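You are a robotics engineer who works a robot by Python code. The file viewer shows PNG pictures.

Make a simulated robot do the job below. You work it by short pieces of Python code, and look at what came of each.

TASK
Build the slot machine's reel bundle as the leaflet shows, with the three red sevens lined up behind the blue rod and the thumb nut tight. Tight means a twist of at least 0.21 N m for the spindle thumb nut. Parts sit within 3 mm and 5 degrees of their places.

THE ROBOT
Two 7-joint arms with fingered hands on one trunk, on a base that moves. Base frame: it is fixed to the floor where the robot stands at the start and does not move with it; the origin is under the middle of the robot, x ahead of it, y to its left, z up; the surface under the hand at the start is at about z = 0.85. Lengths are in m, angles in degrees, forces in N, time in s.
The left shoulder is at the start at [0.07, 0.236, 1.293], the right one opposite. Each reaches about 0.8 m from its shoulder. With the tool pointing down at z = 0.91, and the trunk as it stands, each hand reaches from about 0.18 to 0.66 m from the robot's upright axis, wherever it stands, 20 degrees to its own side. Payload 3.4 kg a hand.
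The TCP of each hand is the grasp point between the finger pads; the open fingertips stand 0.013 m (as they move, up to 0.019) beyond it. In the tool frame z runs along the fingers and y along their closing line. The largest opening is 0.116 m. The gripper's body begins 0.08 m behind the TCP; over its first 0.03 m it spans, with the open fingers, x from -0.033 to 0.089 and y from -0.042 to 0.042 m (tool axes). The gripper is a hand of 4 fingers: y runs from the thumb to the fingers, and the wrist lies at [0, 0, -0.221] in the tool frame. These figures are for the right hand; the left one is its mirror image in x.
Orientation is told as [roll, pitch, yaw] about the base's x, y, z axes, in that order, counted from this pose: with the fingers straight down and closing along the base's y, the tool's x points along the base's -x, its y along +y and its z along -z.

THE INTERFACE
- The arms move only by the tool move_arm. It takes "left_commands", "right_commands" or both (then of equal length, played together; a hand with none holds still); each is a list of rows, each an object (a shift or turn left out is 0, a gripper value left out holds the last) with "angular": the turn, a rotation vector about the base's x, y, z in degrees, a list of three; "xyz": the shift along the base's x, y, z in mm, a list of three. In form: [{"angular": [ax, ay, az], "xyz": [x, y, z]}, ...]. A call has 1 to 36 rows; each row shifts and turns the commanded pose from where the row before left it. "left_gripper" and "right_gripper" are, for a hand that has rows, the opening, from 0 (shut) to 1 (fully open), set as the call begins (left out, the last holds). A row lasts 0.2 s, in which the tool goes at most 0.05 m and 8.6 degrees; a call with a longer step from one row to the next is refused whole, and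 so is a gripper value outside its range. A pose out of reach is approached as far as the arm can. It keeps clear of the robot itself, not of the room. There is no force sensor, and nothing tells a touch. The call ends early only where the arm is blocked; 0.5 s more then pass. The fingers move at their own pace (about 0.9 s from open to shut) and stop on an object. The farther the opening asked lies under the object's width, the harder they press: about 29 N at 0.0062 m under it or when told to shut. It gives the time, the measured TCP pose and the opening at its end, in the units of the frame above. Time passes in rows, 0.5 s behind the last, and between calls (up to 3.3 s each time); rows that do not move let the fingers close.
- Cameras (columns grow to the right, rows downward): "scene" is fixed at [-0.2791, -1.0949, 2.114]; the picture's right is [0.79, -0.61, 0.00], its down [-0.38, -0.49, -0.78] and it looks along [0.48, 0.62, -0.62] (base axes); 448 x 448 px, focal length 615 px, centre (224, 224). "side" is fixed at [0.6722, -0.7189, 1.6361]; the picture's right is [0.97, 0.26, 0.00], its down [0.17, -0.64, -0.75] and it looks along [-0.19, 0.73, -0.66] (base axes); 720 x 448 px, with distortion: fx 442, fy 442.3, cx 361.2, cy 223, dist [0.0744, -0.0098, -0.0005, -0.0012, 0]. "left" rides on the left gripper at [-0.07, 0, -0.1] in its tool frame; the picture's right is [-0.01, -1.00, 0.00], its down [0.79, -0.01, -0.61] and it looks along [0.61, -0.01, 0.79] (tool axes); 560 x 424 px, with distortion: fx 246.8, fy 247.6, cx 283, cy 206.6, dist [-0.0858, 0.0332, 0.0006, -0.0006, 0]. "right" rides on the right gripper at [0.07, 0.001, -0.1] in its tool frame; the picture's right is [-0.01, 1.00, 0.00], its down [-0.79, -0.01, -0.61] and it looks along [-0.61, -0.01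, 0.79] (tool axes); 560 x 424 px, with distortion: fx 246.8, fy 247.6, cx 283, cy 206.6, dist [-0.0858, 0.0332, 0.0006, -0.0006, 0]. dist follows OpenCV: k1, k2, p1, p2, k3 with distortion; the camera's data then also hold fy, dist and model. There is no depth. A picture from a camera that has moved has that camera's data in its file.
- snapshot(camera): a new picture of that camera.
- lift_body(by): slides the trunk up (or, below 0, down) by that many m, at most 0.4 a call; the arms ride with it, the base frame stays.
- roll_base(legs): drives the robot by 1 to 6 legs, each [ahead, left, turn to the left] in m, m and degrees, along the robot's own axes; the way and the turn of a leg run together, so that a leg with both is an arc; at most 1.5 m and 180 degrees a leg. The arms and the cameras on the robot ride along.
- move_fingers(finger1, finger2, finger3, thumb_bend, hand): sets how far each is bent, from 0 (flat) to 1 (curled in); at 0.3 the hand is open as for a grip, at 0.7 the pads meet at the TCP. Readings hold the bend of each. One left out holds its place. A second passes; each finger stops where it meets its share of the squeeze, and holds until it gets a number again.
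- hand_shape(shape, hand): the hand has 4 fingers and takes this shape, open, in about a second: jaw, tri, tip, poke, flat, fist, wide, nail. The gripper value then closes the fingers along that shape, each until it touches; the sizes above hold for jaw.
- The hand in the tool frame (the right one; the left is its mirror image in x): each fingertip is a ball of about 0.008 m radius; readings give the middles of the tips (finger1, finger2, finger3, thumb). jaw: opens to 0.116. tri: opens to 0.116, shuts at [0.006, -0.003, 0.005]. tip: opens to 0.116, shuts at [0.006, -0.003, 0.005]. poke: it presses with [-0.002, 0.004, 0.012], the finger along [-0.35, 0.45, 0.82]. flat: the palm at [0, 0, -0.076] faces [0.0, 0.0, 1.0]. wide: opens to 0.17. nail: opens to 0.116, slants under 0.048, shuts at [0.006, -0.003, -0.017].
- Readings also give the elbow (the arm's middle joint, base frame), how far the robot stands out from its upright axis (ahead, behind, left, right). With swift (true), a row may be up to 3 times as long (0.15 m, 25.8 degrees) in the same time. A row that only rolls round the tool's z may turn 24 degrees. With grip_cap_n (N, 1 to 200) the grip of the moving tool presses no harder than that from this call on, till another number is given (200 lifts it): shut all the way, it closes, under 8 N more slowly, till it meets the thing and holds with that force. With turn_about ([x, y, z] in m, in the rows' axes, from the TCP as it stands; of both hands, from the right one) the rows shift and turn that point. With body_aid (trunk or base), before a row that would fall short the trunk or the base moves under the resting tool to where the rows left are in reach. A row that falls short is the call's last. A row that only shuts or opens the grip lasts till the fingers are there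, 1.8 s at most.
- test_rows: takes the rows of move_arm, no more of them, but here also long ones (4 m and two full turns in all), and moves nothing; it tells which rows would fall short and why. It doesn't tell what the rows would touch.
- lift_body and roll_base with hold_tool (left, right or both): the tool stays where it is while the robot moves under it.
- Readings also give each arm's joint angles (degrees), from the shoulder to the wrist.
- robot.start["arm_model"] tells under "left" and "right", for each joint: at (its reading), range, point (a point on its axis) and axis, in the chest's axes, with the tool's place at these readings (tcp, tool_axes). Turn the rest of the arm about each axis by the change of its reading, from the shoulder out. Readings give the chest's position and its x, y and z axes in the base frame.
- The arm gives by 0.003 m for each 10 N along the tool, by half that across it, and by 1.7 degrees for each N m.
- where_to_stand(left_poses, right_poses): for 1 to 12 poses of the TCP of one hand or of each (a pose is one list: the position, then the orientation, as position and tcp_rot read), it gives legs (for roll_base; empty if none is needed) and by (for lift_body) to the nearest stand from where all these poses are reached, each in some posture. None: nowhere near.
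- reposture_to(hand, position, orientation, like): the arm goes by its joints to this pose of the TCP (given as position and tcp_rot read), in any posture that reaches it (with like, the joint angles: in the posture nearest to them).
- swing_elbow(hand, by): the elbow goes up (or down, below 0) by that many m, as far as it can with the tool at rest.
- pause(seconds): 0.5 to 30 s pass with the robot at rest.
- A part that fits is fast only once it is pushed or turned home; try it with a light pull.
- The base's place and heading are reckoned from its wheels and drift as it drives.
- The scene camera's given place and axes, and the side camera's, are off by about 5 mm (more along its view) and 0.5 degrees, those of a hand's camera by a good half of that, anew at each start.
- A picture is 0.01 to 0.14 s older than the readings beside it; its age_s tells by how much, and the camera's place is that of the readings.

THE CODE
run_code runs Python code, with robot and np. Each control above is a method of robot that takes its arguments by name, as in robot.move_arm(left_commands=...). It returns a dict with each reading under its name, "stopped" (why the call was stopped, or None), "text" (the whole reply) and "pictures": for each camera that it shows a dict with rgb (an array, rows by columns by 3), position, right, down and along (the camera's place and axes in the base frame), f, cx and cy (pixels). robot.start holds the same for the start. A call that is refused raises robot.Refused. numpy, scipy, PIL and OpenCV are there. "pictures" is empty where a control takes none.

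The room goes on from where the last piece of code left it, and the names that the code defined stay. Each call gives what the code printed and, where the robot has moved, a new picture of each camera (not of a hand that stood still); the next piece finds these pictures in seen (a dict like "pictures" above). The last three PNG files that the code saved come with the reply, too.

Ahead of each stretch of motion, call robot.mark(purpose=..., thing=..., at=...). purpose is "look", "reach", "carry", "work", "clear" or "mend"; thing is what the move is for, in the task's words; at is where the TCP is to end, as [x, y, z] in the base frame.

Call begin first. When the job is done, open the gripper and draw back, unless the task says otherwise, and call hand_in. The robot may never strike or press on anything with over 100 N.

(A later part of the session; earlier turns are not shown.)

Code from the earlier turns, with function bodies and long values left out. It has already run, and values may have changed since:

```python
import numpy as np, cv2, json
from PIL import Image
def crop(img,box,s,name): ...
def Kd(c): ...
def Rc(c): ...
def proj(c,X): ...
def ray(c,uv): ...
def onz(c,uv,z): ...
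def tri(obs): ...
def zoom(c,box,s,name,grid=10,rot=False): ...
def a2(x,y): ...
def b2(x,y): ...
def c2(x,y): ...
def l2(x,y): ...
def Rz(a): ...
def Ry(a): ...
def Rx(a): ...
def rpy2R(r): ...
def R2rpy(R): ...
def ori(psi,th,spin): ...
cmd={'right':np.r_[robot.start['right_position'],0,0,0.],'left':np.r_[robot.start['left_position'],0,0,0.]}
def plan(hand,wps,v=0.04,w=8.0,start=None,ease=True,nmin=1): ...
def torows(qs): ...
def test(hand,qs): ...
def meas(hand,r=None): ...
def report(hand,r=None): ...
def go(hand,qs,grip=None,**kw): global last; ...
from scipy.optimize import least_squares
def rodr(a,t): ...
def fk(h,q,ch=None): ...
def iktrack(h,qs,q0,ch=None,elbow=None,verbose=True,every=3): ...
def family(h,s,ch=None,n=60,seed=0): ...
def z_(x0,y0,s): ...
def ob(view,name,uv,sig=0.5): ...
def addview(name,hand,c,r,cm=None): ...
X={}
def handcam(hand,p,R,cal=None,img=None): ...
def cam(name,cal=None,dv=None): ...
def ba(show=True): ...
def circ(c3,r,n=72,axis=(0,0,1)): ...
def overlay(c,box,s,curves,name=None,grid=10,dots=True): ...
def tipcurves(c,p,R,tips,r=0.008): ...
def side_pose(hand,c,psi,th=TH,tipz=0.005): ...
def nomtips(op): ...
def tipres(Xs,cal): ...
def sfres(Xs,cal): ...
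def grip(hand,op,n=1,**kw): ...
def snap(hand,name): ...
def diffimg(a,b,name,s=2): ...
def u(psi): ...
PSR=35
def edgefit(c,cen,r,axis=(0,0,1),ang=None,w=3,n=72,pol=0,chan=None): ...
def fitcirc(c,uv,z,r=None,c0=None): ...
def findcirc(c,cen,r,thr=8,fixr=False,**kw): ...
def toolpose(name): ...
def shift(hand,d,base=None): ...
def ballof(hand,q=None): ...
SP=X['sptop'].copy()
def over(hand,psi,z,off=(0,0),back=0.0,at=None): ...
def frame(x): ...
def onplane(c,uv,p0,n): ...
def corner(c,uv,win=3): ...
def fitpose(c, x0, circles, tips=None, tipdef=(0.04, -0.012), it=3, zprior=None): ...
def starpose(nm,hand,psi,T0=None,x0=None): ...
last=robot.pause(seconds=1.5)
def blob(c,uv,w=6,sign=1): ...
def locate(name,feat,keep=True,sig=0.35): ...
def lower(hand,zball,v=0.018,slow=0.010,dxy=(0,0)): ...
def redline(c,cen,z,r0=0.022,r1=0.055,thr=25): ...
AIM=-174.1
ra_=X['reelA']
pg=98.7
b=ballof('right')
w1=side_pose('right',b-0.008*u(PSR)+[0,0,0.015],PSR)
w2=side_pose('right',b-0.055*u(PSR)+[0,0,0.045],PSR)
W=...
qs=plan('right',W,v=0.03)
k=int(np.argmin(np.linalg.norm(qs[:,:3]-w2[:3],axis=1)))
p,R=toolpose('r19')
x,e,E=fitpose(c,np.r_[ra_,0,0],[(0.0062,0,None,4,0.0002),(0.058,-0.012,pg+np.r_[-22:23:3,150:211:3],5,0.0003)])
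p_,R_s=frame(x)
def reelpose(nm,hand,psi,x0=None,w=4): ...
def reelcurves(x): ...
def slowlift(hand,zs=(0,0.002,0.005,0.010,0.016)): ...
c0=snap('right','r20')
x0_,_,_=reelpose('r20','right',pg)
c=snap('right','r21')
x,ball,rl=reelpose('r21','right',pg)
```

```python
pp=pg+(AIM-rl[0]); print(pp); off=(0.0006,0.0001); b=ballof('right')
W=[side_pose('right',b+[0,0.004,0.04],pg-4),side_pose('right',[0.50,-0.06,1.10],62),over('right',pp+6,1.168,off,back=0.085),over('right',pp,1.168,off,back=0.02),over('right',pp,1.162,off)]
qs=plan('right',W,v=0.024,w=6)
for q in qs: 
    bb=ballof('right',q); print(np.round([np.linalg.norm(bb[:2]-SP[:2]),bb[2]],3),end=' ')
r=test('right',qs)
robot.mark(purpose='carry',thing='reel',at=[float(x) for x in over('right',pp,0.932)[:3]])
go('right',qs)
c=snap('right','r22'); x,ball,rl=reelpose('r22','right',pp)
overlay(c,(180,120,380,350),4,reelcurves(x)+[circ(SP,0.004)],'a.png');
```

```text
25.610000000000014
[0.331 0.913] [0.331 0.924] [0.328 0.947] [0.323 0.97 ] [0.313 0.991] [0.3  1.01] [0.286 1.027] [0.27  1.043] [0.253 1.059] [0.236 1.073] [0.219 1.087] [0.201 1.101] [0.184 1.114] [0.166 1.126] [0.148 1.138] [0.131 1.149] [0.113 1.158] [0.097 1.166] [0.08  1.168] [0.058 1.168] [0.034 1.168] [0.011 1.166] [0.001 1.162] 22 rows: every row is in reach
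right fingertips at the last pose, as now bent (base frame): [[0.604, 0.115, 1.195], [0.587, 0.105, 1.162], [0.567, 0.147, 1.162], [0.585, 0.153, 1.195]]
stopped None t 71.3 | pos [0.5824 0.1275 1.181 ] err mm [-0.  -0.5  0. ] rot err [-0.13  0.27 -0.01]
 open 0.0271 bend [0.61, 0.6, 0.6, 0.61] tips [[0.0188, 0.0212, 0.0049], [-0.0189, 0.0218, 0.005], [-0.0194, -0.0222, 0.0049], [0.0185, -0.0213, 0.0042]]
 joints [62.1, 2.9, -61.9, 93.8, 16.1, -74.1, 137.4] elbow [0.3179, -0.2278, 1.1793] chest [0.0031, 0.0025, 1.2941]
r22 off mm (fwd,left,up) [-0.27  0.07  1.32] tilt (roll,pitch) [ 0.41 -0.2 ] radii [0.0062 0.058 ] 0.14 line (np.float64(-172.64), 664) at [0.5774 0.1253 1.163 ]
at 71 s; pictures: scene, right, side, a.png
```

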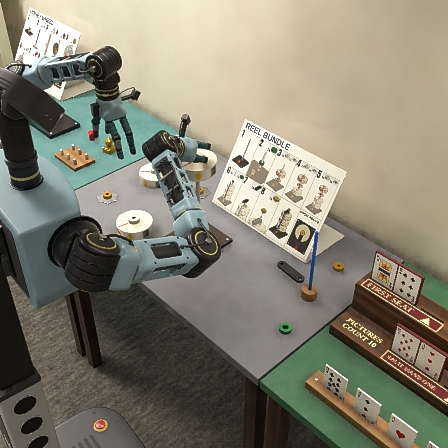

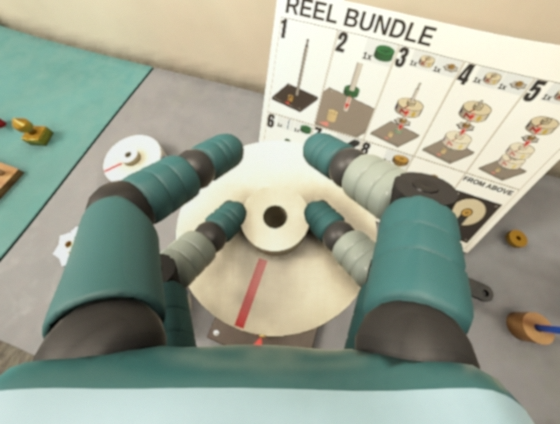

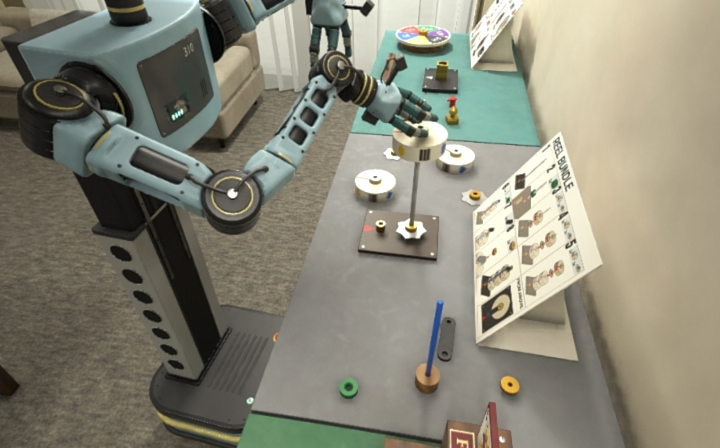

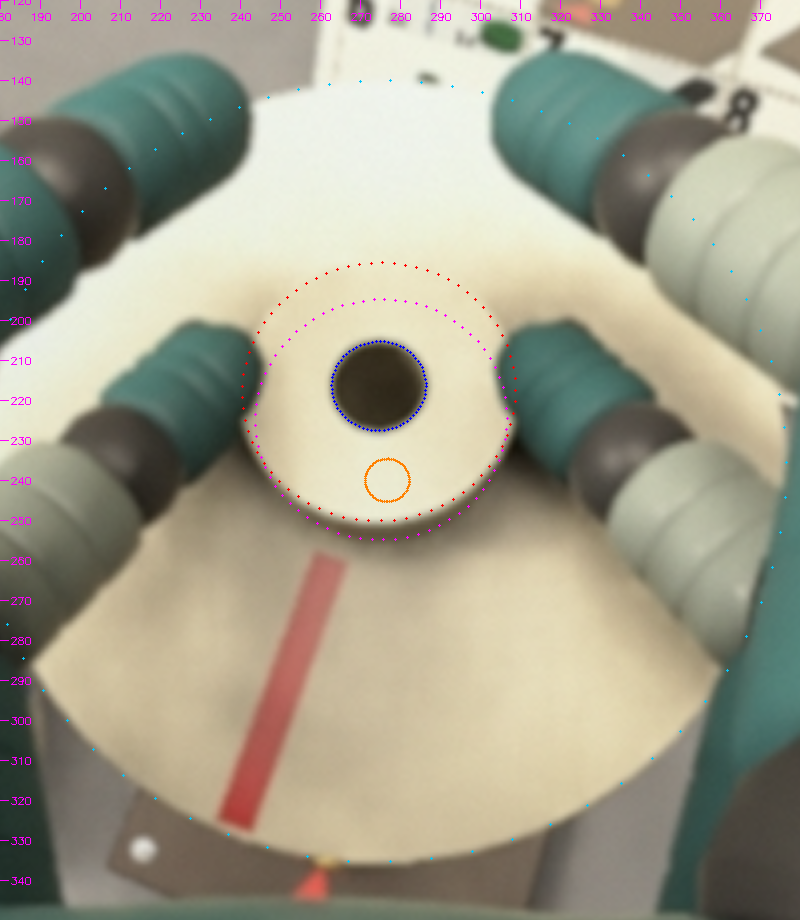

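```python
b=ballof('right'); pp=pp+(AIM-rl[0])
w=side_pose('right',np.r_[b[0]+0.0002,b[1]+0.0003,1.102],pp)
go('right',plan('right',[w],v=0.007))
c=snap('right','r23'); x,ball,rl=reelpose('r23','right',pp)
overlay(c,(180,120,380,350),4,reelcurves(x)+[circ(SP,0.004)],'a.png');
```

```text
stopped None t 73.6 | pos [0.5821 0.1275 1.1216] err mm [-0.6 -0.7  0.6] rot err [ 0.13 -0.05 -0.08]
 open 0.0271 bend [0.61, 0.6, 0.6, 0.61] tips [[0.0188, 0.0212, 0.0049], [-0.0189, 0.0218, 0.005], [-0.0194, -0.0222, 0.0049], [0.0185, -0.0213, 0.0042]]
 joints [56.4, 4.1, -66.3, 92.2, 9.1, -68.8, 142.1] elbow [0.3013, -0.2286, 1.1511] chest [0.0035, 0.002, 1.2939]
r23 off mm (fwd,left,up) [-0.47 -0.09  1.97] tilt (roll,pitch) [-0.55 -1.35] radii [0.0062 0.058 ] 0.36 line (np.float64(-174.06), 729) at [0.5771 0.1255 1.1032]
at 74 s; pictures: scene, right, side, a.png
```

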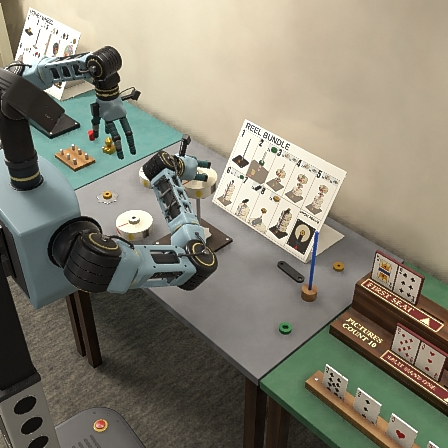

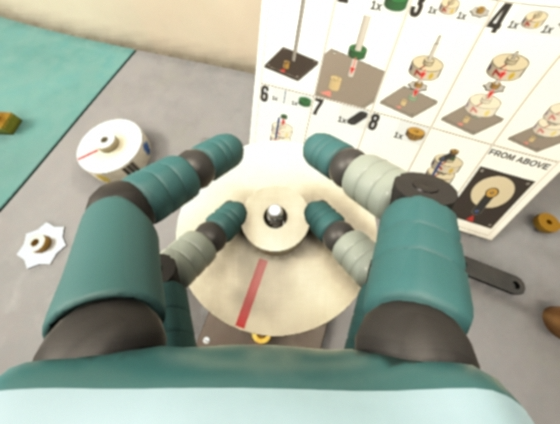

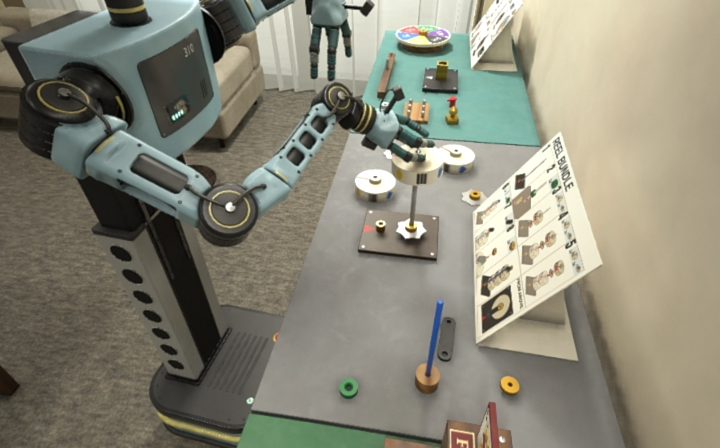

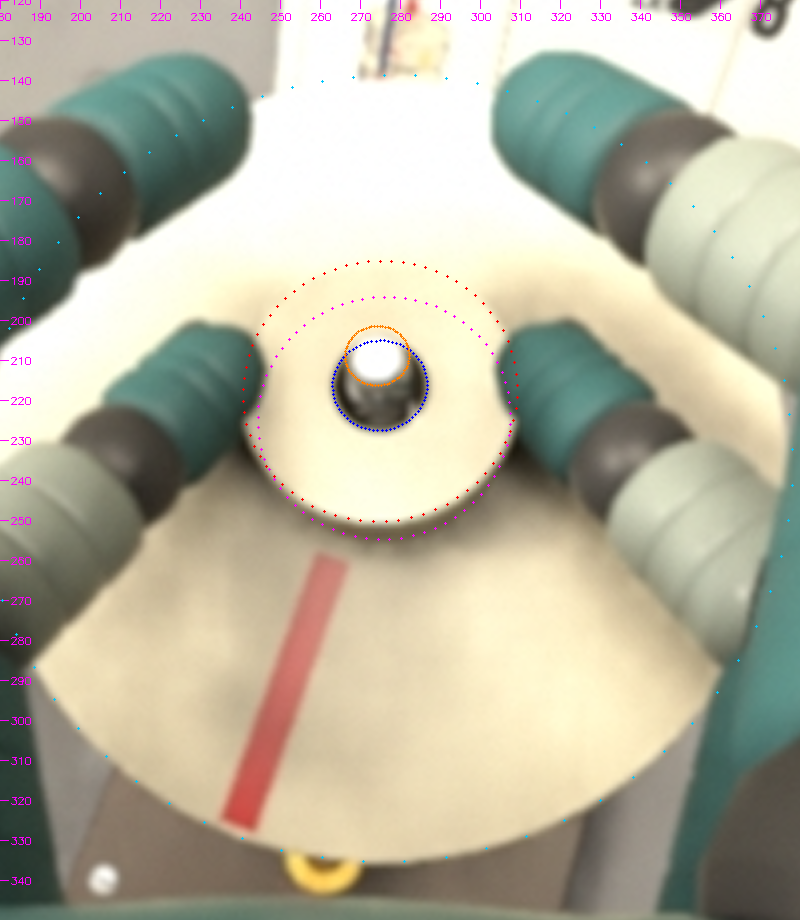

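```python
w1=shift('right',[0.0007,0.0005,-0.025]); w2=shift('right',[0.0007,0.0005,0.9355-ballof('right')[2]])
go('right',np.r_[plan('right',[w1],v=0.008,ease=False),plan('right',[w2],v=0.017,start=w1)[1:]])
c=snap('right','r24'); p,R=toolpose('r24'); ball=p+R@[-0.019,0,0.005]
top=np.r_[SP[:2],ball[2]+0.002]
cen,r,e,uv=findcirc(c,top-[0,0,0.012],0.058,ang=pp+np.r_[-16:-9:2,10:17:2,150:211:3],w=5); print(cen,r,e,ball,redline(c,cen,cen[2],r0=0.025))
overlay(c,(150,100,410,350),4,reelcurves(np.r_[top,0,0]),'a.png');
```

```text
stopped None t 77.0 | pos [0.582  0.1267 0.9554] err mm [-1.4 -2.   0.9] rot err [ 0.18 -0.03  0.11]
 open 0.027 bend [0.61, 0.6, 0.6, 0.61] tips [[0.0188, 0.0212, 0.0049], [-0.0189, 0.0218, 0.005], [-0.0194, -0.0222, 0.0049], [0.0185, -0.0213, 0.0042]]
 joints [41.5, 2.0, -71.3, 74.7, -9.9, -48.0, 151.0] elbow [0.257, -0.2171, 1.0972] chest [0.0039, 0.0015, 1.2943]
[0.5776 0.1254 0.9261] 0.05768756552861071 0.057465585368475514 [0.5782 0.1258 0.9361] (np.float64(-173.89), 626)
at 77 s; pictures: scene, right, side, a.png
```

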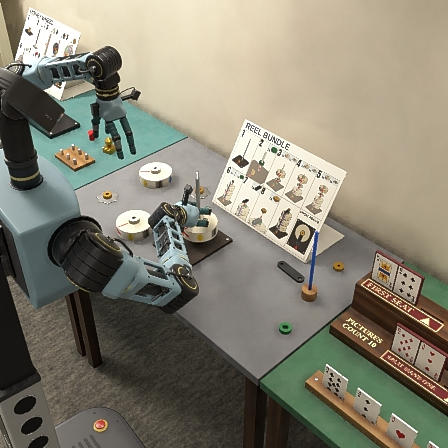

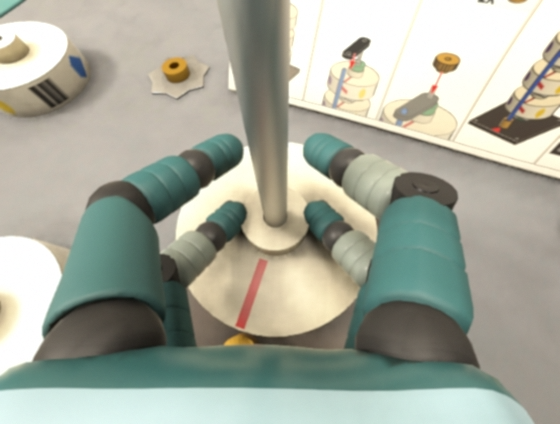

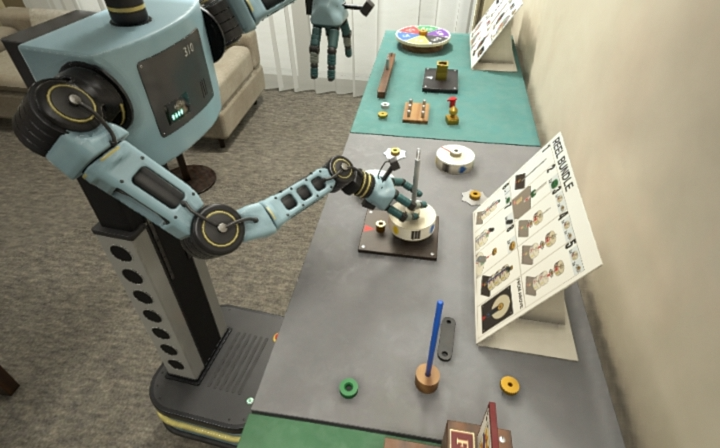

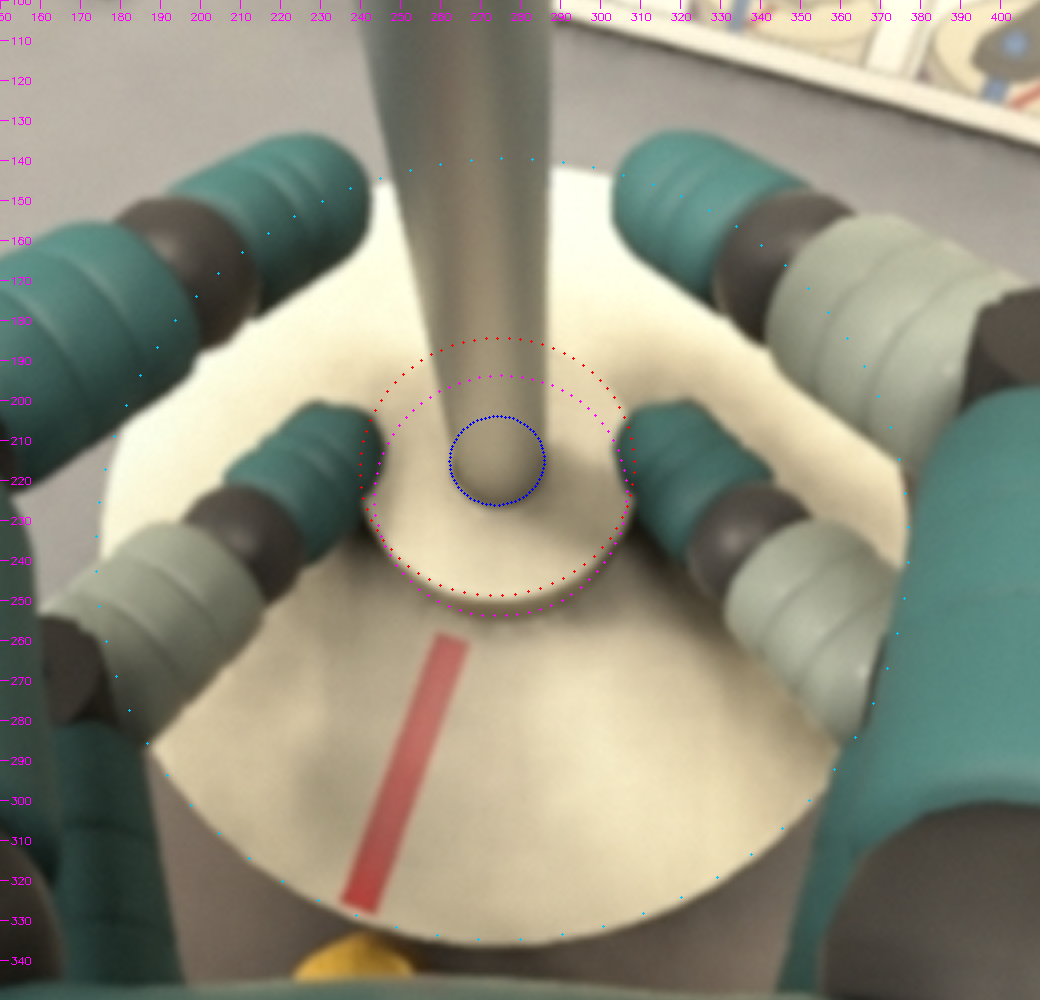

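```python
go('right',plan('right',[shift('right',[0,0,-0.0036])],v=0.002))
b=ballof('right')
ROD=X['rodtop'].copy()
def hpose(hand,c,psi,th=90):   # pose with the middle of the four tips at c
    sp=180 if hand=='right' else 0
    return np.r_[np.array(c)-ori(psi,th,sp)@[0,0,0.005],psi,th,sp]
w1=side_pose('right',b-0.008*u(pp)+[0,0,0.014],pp); w2=side_pose('right',b-0.06*u(pp)+[0,0,0.04],pp)
W=[w1,w2,hpose('right',[0.53,-0.08,1.0],12,75),hpose('right',[0.585,-0.245,0.985],1,89),hpose('right',[ROD[0]-0.05,ROD[1],0.98],0)]
qs=plan('right',W,v=0.032); r=test('right',qs)
robot.mark(purpose='clear',thing='reel',at=[float(x) for x in w2[:3]])
grip('right',0.054)
k=int(np.argmin(np.linalg.norm(qs[:,:3]-w2[:3],axis=1)))
go('right',qs[:k+1])
c=snap('right','r25')
top=np.r_[SP[:2],0.934]
overlay(c,(150,60,410,310),4,reelcurves(np.r_[top,0,0])+[X['socket'][None]],'a.png'); print(redline(c,top,0.922,r0=0.025))
rest_q=qs[k:]
```

```text
stopped None t 77.8 | pos [0.5827 0.1273 0.9553] err mm [-0.7 -1.4  4.4] rot err [ 0.17 -0.14  0.02]
 open 0.027 bend [0.61, 0.6, 0.6, 0.61] tips [[0.0188, 0.0212, 0.0049], [-0.0189, 0.0218, 0.005], [-0.0194, -0.0222, 0.0049], [0.0185, -0.0213, 0.0042]]
 joints [41.3, 1.8, -71.3, 74.1, -10.2, -47.5, 151.1] elbow [0.2594, -0.2167, 1.0937] chest [0.0027, 0.0028, 1.2947]
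17 rows: every row is in reach
right fingertips at the last pose, as now bent (base frame): [[0.627, -0.288, 0.999], [0.627, -0.289, 0.961], [0.627, -0.245, 0.961], [0.626, -0.246, 0.999]]
stopped None t 80.3 | pos [0.5806 0.1275 0.9529] err mm [-2.8 -1.2  2. ] rot err [ 0.13 -0.05  0.02]
 open 0.0545 bend [0.52, 0.5, 0.5, 0.51] tips [[0.0186, 0.0339, 0.0051], [-0.0191, 0.0362, 0.0056], [-0.0189, -0.0357, 0.0043], [0.0194, -0.0351, 0.0029]]
 joints [41.2, 1.8, -71.3, 74.0, -10.3, -47.4, 151.2] elbow [0.2554, -0.2187, 1.0917] chest [0.0026, 0.0027, 1.2946]
stopped None t 81.5 | pos [0.5274 0.1035 0.9906] err mm [-1.2 -0.4 -0.3] rot err [0.   0.11 0.04]
 open 0.0539 bend [0.52, 0.51, 0.51, 0.51] tips [[0.0185, 0.0351, 0.005], [-0.0185, 0.0345, 0.0042], [-0.0189, -0.0352, 0.0048], [0.0194, -0.0351, 0.0029]]
 joints [37.7, 11.0, -71.7, 96.7, -9.4, -60.4, 149.2] elbow [0.2464, -0.2591, 1.0807] chest [0.0042, 0.0008, 1.2925]
(np.float64(-174.58), 322)
at 82 s; pictures: scene, right, side, a.png
```

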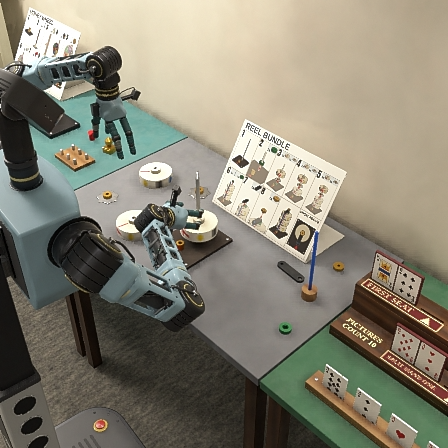

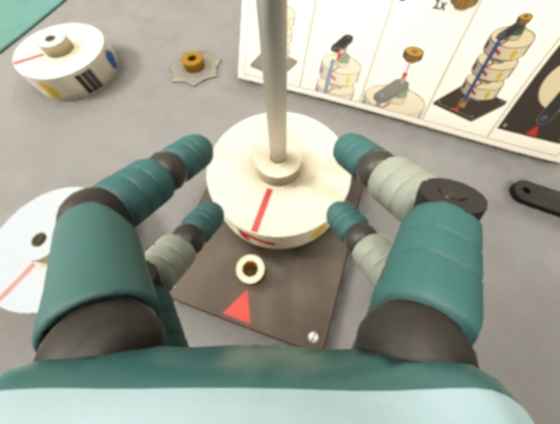

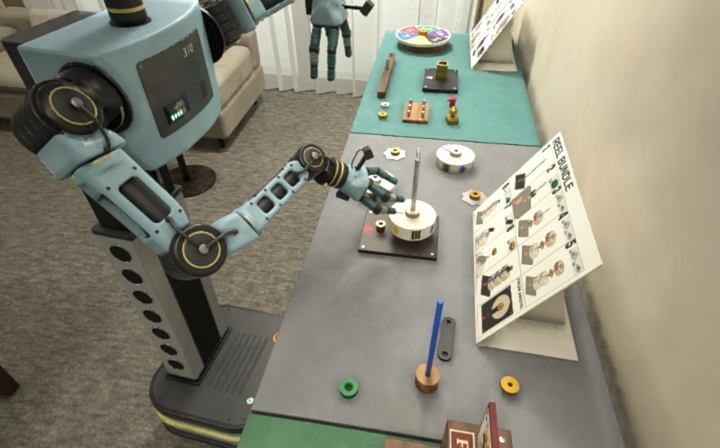

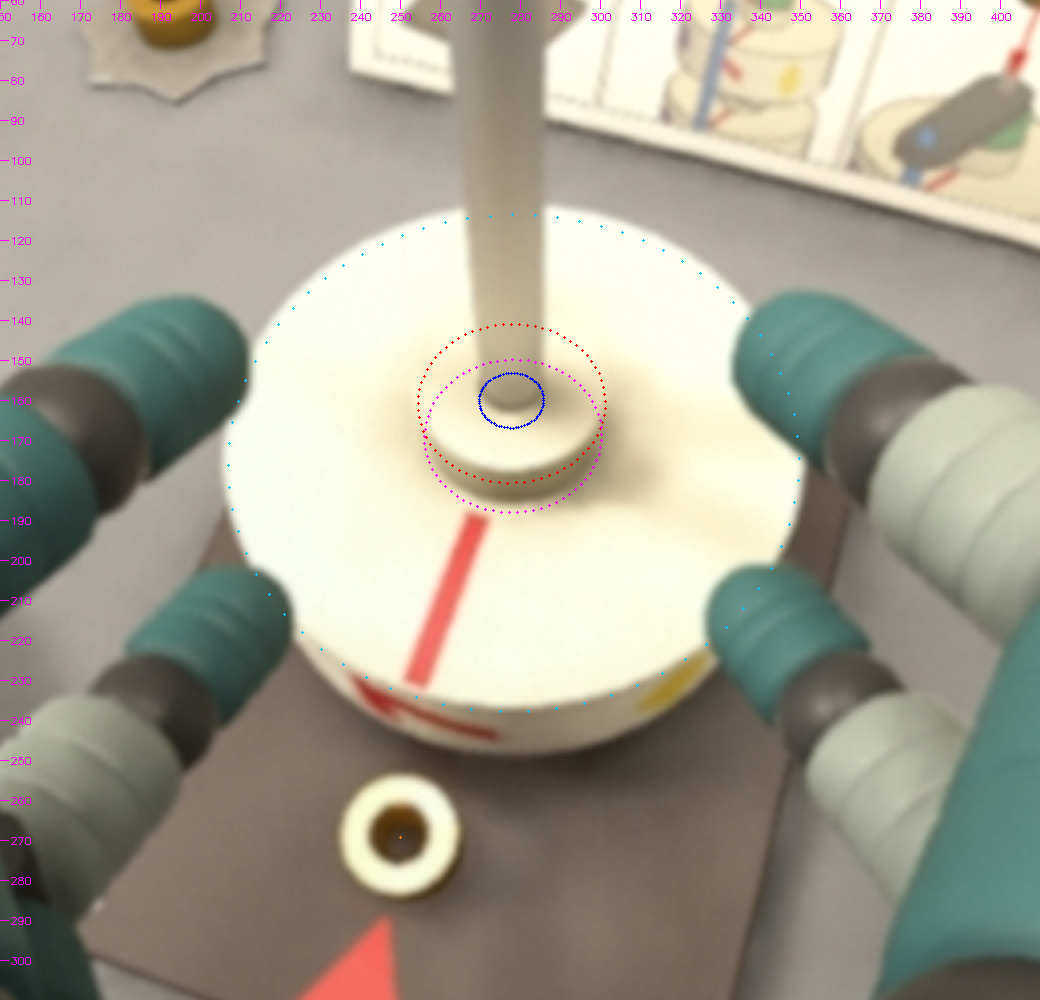

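```python
c=cam('r25')
c=locate('r25',{'s1':blob(c,proj(c,X['s1'])[0],7),'socket':blob(c,proj(c,X['socket'])[0],7,-1),'starC':blob(c,proj(c,X['starC'])[0],5,-1)})
def stackfit(c,z0,circles):
    # circles: (r,dz,angles); centred on the spindle
    out=[]
    for r,dz,ang in circles:
        z=z0+dz
        for it in range(3):
            uv,stg=edgefit(c,np.r_[SP[:2],z],r,ang=ang,w=4); uv=uv[stg>6]
            s=least_squares(lambda x:np.r_[(np.linalg.norm(onz(c,uv,x[0])[:,:2]-SP[:2],axis=1)-x[1])/0.0002,(x[1]-r)/0.0003],[z,r],loss='soft_l1',x_scale=1e-3); z=s.x[0]
        out.append((round(z,4),round(s.x[1],4),round(np.median(np.abs(s.fun)),2)))
    return out
print(stackfit(c,0.937,[(0.058,-0.012,pp+np.r_[12:45:2,-45:-12:2,150:211:3]),(0.018,0,pp+np.r_[120:241:5]),(0.0062,0,pp+np.r_[130:231:8]),(0.018,-0.012,pp+np.r_[130:231:5]),(0.058,-0.048,pp+np.r_[160:215:3])]))
robot.mark(purpose='reach',thing='blue rod',at=[float(ROD[0]),float(ROD[1]),0.98])
go('right',rest_q,grip=0.036/0.116)
c=snap('right','r26')
overlay(c,(180,0,380,350),3.5,[circ(np.r_[ROD[:2],z],0.005) for z in (0.878,0.92,0.96,1.0,1.04,1.086)],'a.png');
```

```text
located r25 [-1.04 -0.74 -0.51] [0.01 0.01 0.  ] res [-0.3 -0.   0.4  0.3 -0.1 -0.1]
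[(np.float64(0.9226), np.float64(0.0588), np.float64(0.6)), (np.float64(0.9357), np.float64(0.0179), np.float64(0.81)), (np.float64(0.9365), np.float64(0.0061), np.float64(0.45)), (np.float64(0.9226), np.float64(0.0181), np.float64(0.79)), (np.float64(0.8873), np.float64(0.0592), np.float64(0.55))]
stopped None t 84.9 | pos [ 0.6209 -0.2681  0.9801] err mm [-1.9 -1.4  0.1] rot err [ 0.03 -0.1  -0.  ]
 open 0.0362 bend [0.58, 0.58, 0.58, 0.58] tips [[0.0188, 0.0258, 0.0052], [-0.0192, 0.0267, 0.0043], [-0.0189, -0.0263, 0.0037], [0.0195, -0.0263, 0.0049]]
 joints [-0.5, 2.3, 3.7, 88.1, -54.6, 4.5, 146.9] elbow [0.0968, -0.2491, 1.0204] chest [0.0032, 0.0009, 1.2927]
at 85 s; pictures: scene, right, side, a.png
```

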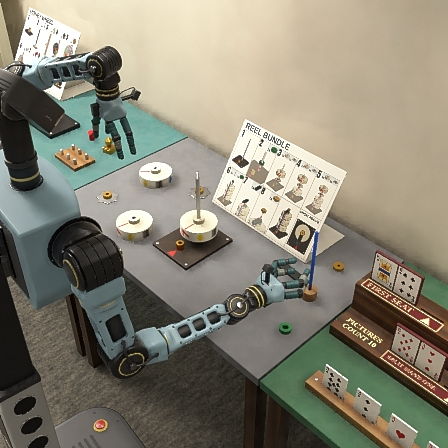

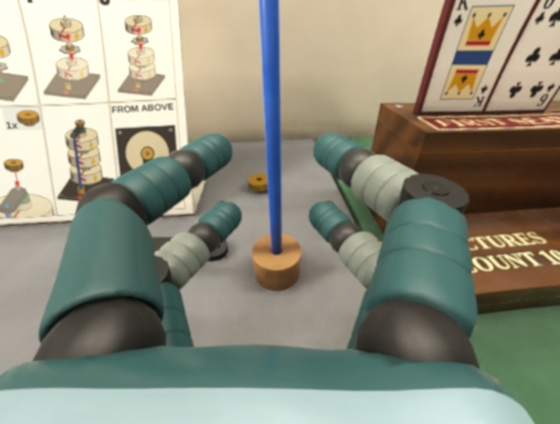

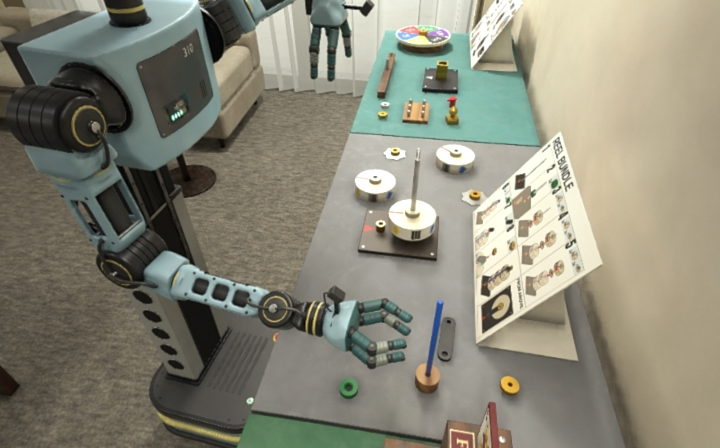

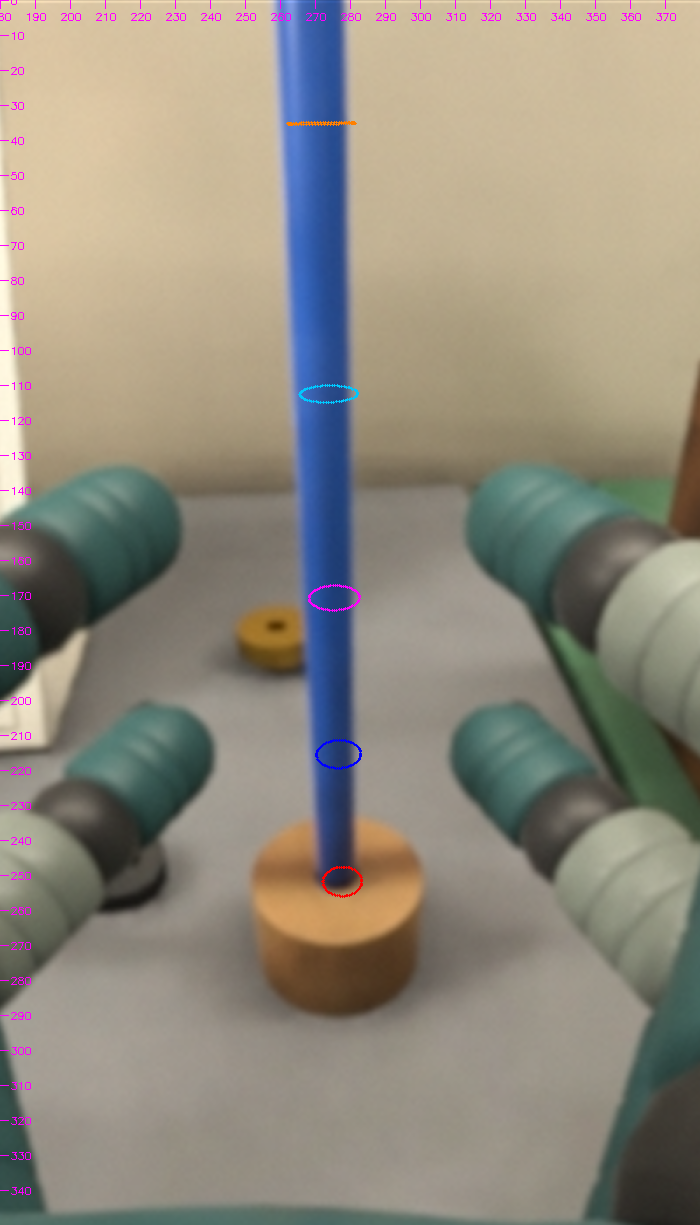

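```python
sB=X['starB'].copy(); sC=X['starC'].copy(); rB=X['reelB'].copy(); rC=X['reelC'].copy()
qL=side_pose('left',sB+[-0.01,-0.005,0.045],20)
F=family('left',qL,n=40); print(np.round(F[F[:,5]<0],2))
likeL=iktrack('left',[qL]*3,[-18,18,25,100,40,-35,60],verbose=False)[-1]; print(likeL)
qa=np.array(last['left_joint angles'])
for t in np.linspace(0,1,11):
    p,R,pts_,_=fk('left',qa+(likeL-qa)*t); print(round(t,1),np.round(p,3),np.round(R[:,2],2),'wrist',np.round(pts_[5],2))
for nm,s in [('rB',side_pose('left',rB,-20)),('sC',side_pose('left',sC,8)),('rC-10',side_pose('left',rC,-10)),('rC-15',side_pose('left',rC,-15)),('rC-20',side_pose('left',rC,-20)),('top30',over('left',30,1.17)),('top20',over('left',20,1.17)),('top-13',over('left',-13,1.17))]:
    F=family('left',s,n=20); print(nm); print(np.round(F[F[:,5]<0][:5],2) if len(F) else None)
```

```text
[[  -2.32  -11.65   48.23  109.03   29.19  -48.3    48.65    0.08    0.2     1.02]
 [  11.15  -20.74   61.9   109.03   27.45  -55.2    32.49    0.13    0.16    1.04]
 [  11.58  -20.95   62.34  109.03   27.36  -55.39   32.04    0.14    0.16    1.04]
 [ -22.25   14.33   27.75  109.02   22.74  -34.52   89.47   -0.01    0.32    1.04]
 [  16.28  -23.     67.1   109.03   26.39  -57.38   27.33    0.15    0.15    1.05]
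 [ -36.91   49.76   11.66  109.02   -7.08  -29.02  156.34   -0.01    0.45    1.14]
 [  62.39  -22.7   113.69  109.03   11.9   -70.63  -13.2     0.3     0.15    1.16]
 [  68.98  -19.56  120.36  109.04    8.88  -71.77  -19.74    0.31    0.17    1.19]
 [ -41.85   67.88    4.46  109.01  -20.69  -33.15 -172.      0.02    0.49    1.2 ]
 [ -42.07   68.95    4.    109.01  -21.28  -33.5  -170.34    0.03    0.49    1.2 ]
 [  76.04  -15.02  127.52  109.04    5.19  -72.68  -27.48    0.33    0.19    1.21]
 [  78.27  -13.29  129.78  109.04    3.92  -72.88  -30.11    0.33    0.19    1.22]
 [  80.28  -11.59  131.83  109.04    2.72  -73.02  -32.59    0.33    0.2     1.23]
 [ -41.25   83.06   -5.63  109.01  -26.95  -38.83 -150.35    0.07    0.51    1.25]
 [  17.85   89.01  -68.7   109.01  -28.33  -41.58 -142.23    0.09    0.51    1.27]
 [  44.5    89.08  -95.63  109.02  -28.39  -41.77 -141.69    0.09    0.51    1.27]
 [  44.83   89.08  -95.96  109.02  -28.4   -41.77 -141.68    0.09    0.51    1.27]
 [  95.09   88.35 -147.    109.03  -28.59  -42.33 -140.15    0.09    0.51    1.27]
 [ -66.    132.84  -12.7   109.    -24.7   -60.18  -96.85    0.25    0.44    1.34]]
[-16.7531   5.1574  33.4604 109.0249  26.7509 -38.6268  74.6307]
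0.0 [0.358 0.197 1.256] [ 0. -0. -1.] wrist [0.36 0.2  1.48]
0.1 [0.335 0.098 1.261] [-0.15 -0.37 -0.92] wrist [0.37 0.18 1.46]
0.2 [0.306 0.022 1.305] [-0.33 -0.69 -0.65] wrist [0.38 0.17 1.45]
0.3 [ 0.297 -0.016  1.38 ] [-0.43 -0.87 -0.22] wrist [0.39 0.18 1.43]
0.4 [ 0.327 -0.004  1.462] [-0.37 -0.89  0.26] wrist [0.41 0.19 1.4 ]
0.5 [0.4   0.056 1.513] [-0.11 -0.75  0.66] wrist [0.42 0.22 1.37]
0.6 [0.495 0.151 1.502] [ 0.27 -0.48  0.84] wrist [0.44 0.26 1.32]
0.7 [0.578 0.263 1.415] [ 0.66 -0.17  0.73] wrist [0.43 0.3  1.25]
0.8 [0.611 0.369 1.266] [0.91 0.1  0.4 ] wrist [0.41 0.35 1.18]
0.9 [0.57  0.45  1.089] [ 0.96  0.27 -0.06] wrist [0.36 0.39 1.1 ]
1.0 [0.456 0.498 0.928] [ 0.81  0.3  -0.5 ] wrist [0.28 0.43 1.04]
rB
[[  -9.33  -23.     40.27  116.48   45.17  -70.93   16.79    0.05    0.15    1.03]
 [ -26.43    7.31   19.05  116.48   56.18  -46.09   40.12   -0.03    0.28    1.04]
 [ -31.64   63.4   -10.05  116.48  -10.22  -11.32  151.5     0.03    0.48    1.17]
 [ -29.04   68.19  -14.99  116.47  -27.04  -12.77  172.      0.04    0.49    1.19]
 [ -24.2    72.98  -22.22  116.47  -39.23  -15.31 -172.      0.06    0.49    1.2 ]]
sC
[[ 37.25   9.77  -6.27  38.39  -0.93 -16.1  104.42   0.26   0.28   1.1 ]
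 [ 38.95  -1.11  24.    38.39   3.22 -16.32  68.16   0.26   0.24   1.1 ]
 [ 39.59  -2.41  27.96  38.39   3.69 -16.4   63.52   0.26   0.24   1.1 ]
 [ 40.3   -3.65  31.88  38.4    4.13 -16.49  58.96   0.27   0.23   1.1 ]
 [ 40.96  -4.65  35.2   38.4    4.47 -16.57  55.15   0.27   0.23   1.1 ]]
rC-10
[[ 37.47  16.51  43.2   42.49  43.88 -52.27  12.7    0.24   0.33   1.1 ]
 [ 40.64  13.73  52.44  42.49  35.79 -54.67   9.13   0.25   0.32   1.11]
 [ 41.49  13.12  54.73  42.49  33.8  -55.2    8.2    0.25   0.32   1.11]
 [ 46.74  10.31  67.98  42.5   22.38 -57.7    2.58   0.27   0.31   1.12]
 [ 51.54   8.92  79.18  42.5   12.81 -59.06  -2.41   0.28   0.31   1.13]]
rC-15
[[ 39.15  23.78  32.18  33.11  56.94 -52.22   8.14   0.24   0.36   1.12]
 [ 43.48  19.17  50.22  33.12  39.79 -56.36   3.62   0.26   0.35   1.12]
 [ 44.29  18.57  53.07  33.12  37.1  -56.91   2.79   0.26   0.34   1.13]
 [ 51.99  15.13  77.04  33.12  14.73 -60.13  -4.97   0.28   0.33   1.14]
 [ 38.95  42.48 -31.09  33.09 120.37 -35.32   8.7    0.22   0.41   1.14]]
rC-20
[[ 53.17  27.99  59.    11.41  32.33 -54.63  -8.09   0.26   0.39   1.17]
 [ 55.86  27.15  81.97  11.41   9.58 -55.45 -10.69   0.26   0.39   1.17]
 [ 55.9   27.14  82.35  11.41   9.2  -55.45 -10.73   0.26   0.39   1.17]
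 [ 51.93  28.82  46.5   11.41  44.73 -53.86  -6.9    0.26   0.39   1.17]
 [ 56.92  27.09  90.52  11.41   1.12 -55.53 -11.72   0.26   0.39   1.17]]
top30
[[  29.03  -22.97  -21.89  103.55  -54.48  -91.19  121.11    0.21    0.12    1.09]
 [  29.01  -23.    -21.87  103.55  -54.51  -91.16  121.09    0.21    0.12    1.09]
 [  68.86   20.58  -66.77  103.57    9.01 -113.01  170.7     0.32    0.31    1.21]
 [  70.18   21.09  -68.17  103.57   10.6  -112.8   172.      0.32    0.31    1.21]
 [  88.9    24.78  -87.92  103.58   30.47 -107.13 -172.      0.33    0.32    1.29]]
top20
[[  25.07  -23.    -19.29  110.6   -46.59  -86.38  110.33    0.2     0.12    1.08]
 [  25.07  -23.    -19.29  110.6   -46.59  -86.38  110.33    0.2     0.12    1.08]
 [  63.2    25.17  -61.24  110.61    8.22 -105.8   162.34    0.31    0.33    1.19]
 [  74.08   29.31  -72.56  110.62   18.32 -103.6   172.      0.31    0.35    1.23]
 [  96.43   31.32  -95.69  110.63   35.18  -95.59 -172.      0.32    0.35    1.32]]
top-13
[[  23.41  -20.74   -3.65  121.17   -7.83  -86.36   74.91    0.2     0.14    1.07]
 [  23.3   -22.68   -2.79  121.17   -8.91  -86.11   73.15    0.2     0.13    1.07]
 [  53.61   43.75  -49.08  121.19   28.83  -73.41  138.35    0.25    0.41    1.18]
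 [ 112.49   50.56 -113.36  121.2    38.26  -52.81  172.      0.25    0.43    1.36]
 [ 132.09   41.14 -135.27  121.21   37.72  -43.44 -172.      0.25    0.4     1.43]]
at 85 s; pictures: none, as the robot has not moved
```

```python
robot.mark(purpose='reach',thing='star wheel',at=[float(x) for x in side_pose('left',sB-[0,0,0.003],20)[:3]])
try:
    last=robot.reposture_to(hand='left',position=[float(x) for x in qL[:3]],orientation=[float(x) for x in R2rpy(ori(*qL[3:]))],like=[float(x) for x in likeL])
    cmd['left']=qL.copy(); report('left')
    c=snap('left','l1'); p,R=toolpose('l1')
    cu=tipcurves(c,p,R,nomtips(0.1159))
    Image.fromarray(np.hstack([overlay(c,(90,120,190,260),7,cu),overlay(c,(370,120,470,260),7,cu)])).save('a.png')
    overlay(c,(200,0,560,300),3.8,[circ(sB,0.015),circ(sB,0.006),circ(rC,0.018),circ(rC,0.006),circ(sC,0.015)],'b.png')
except robot.Refused as e: print('refused',e)
```

```text
stopped None t 89.8 | pos [0.4556 0.4982 0.9282] err mm [-0.6 -0.1  0.2] rot err [-0.02  0.21  0.09]
 open 0.1159 bend [0.3, 0.3, 0.3, 0.3] tips [[-0.0196, 0.0656, 0.0049], [0.019, 0.0658, 0.0043], [0.0184, -0.0657, 0.0053], [-0.0181, -0.0655, 0.005]]
 joints [-16.8, 4.6, 33.9, 109.8, 26.7, -39.1, 74.3] elbow [0.0145, 0.2733, 1.0246] chest [0.0018, -0.001, 1.2924]
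at 90 s; pictures: scene, right, left, side, a.png, b.png
```

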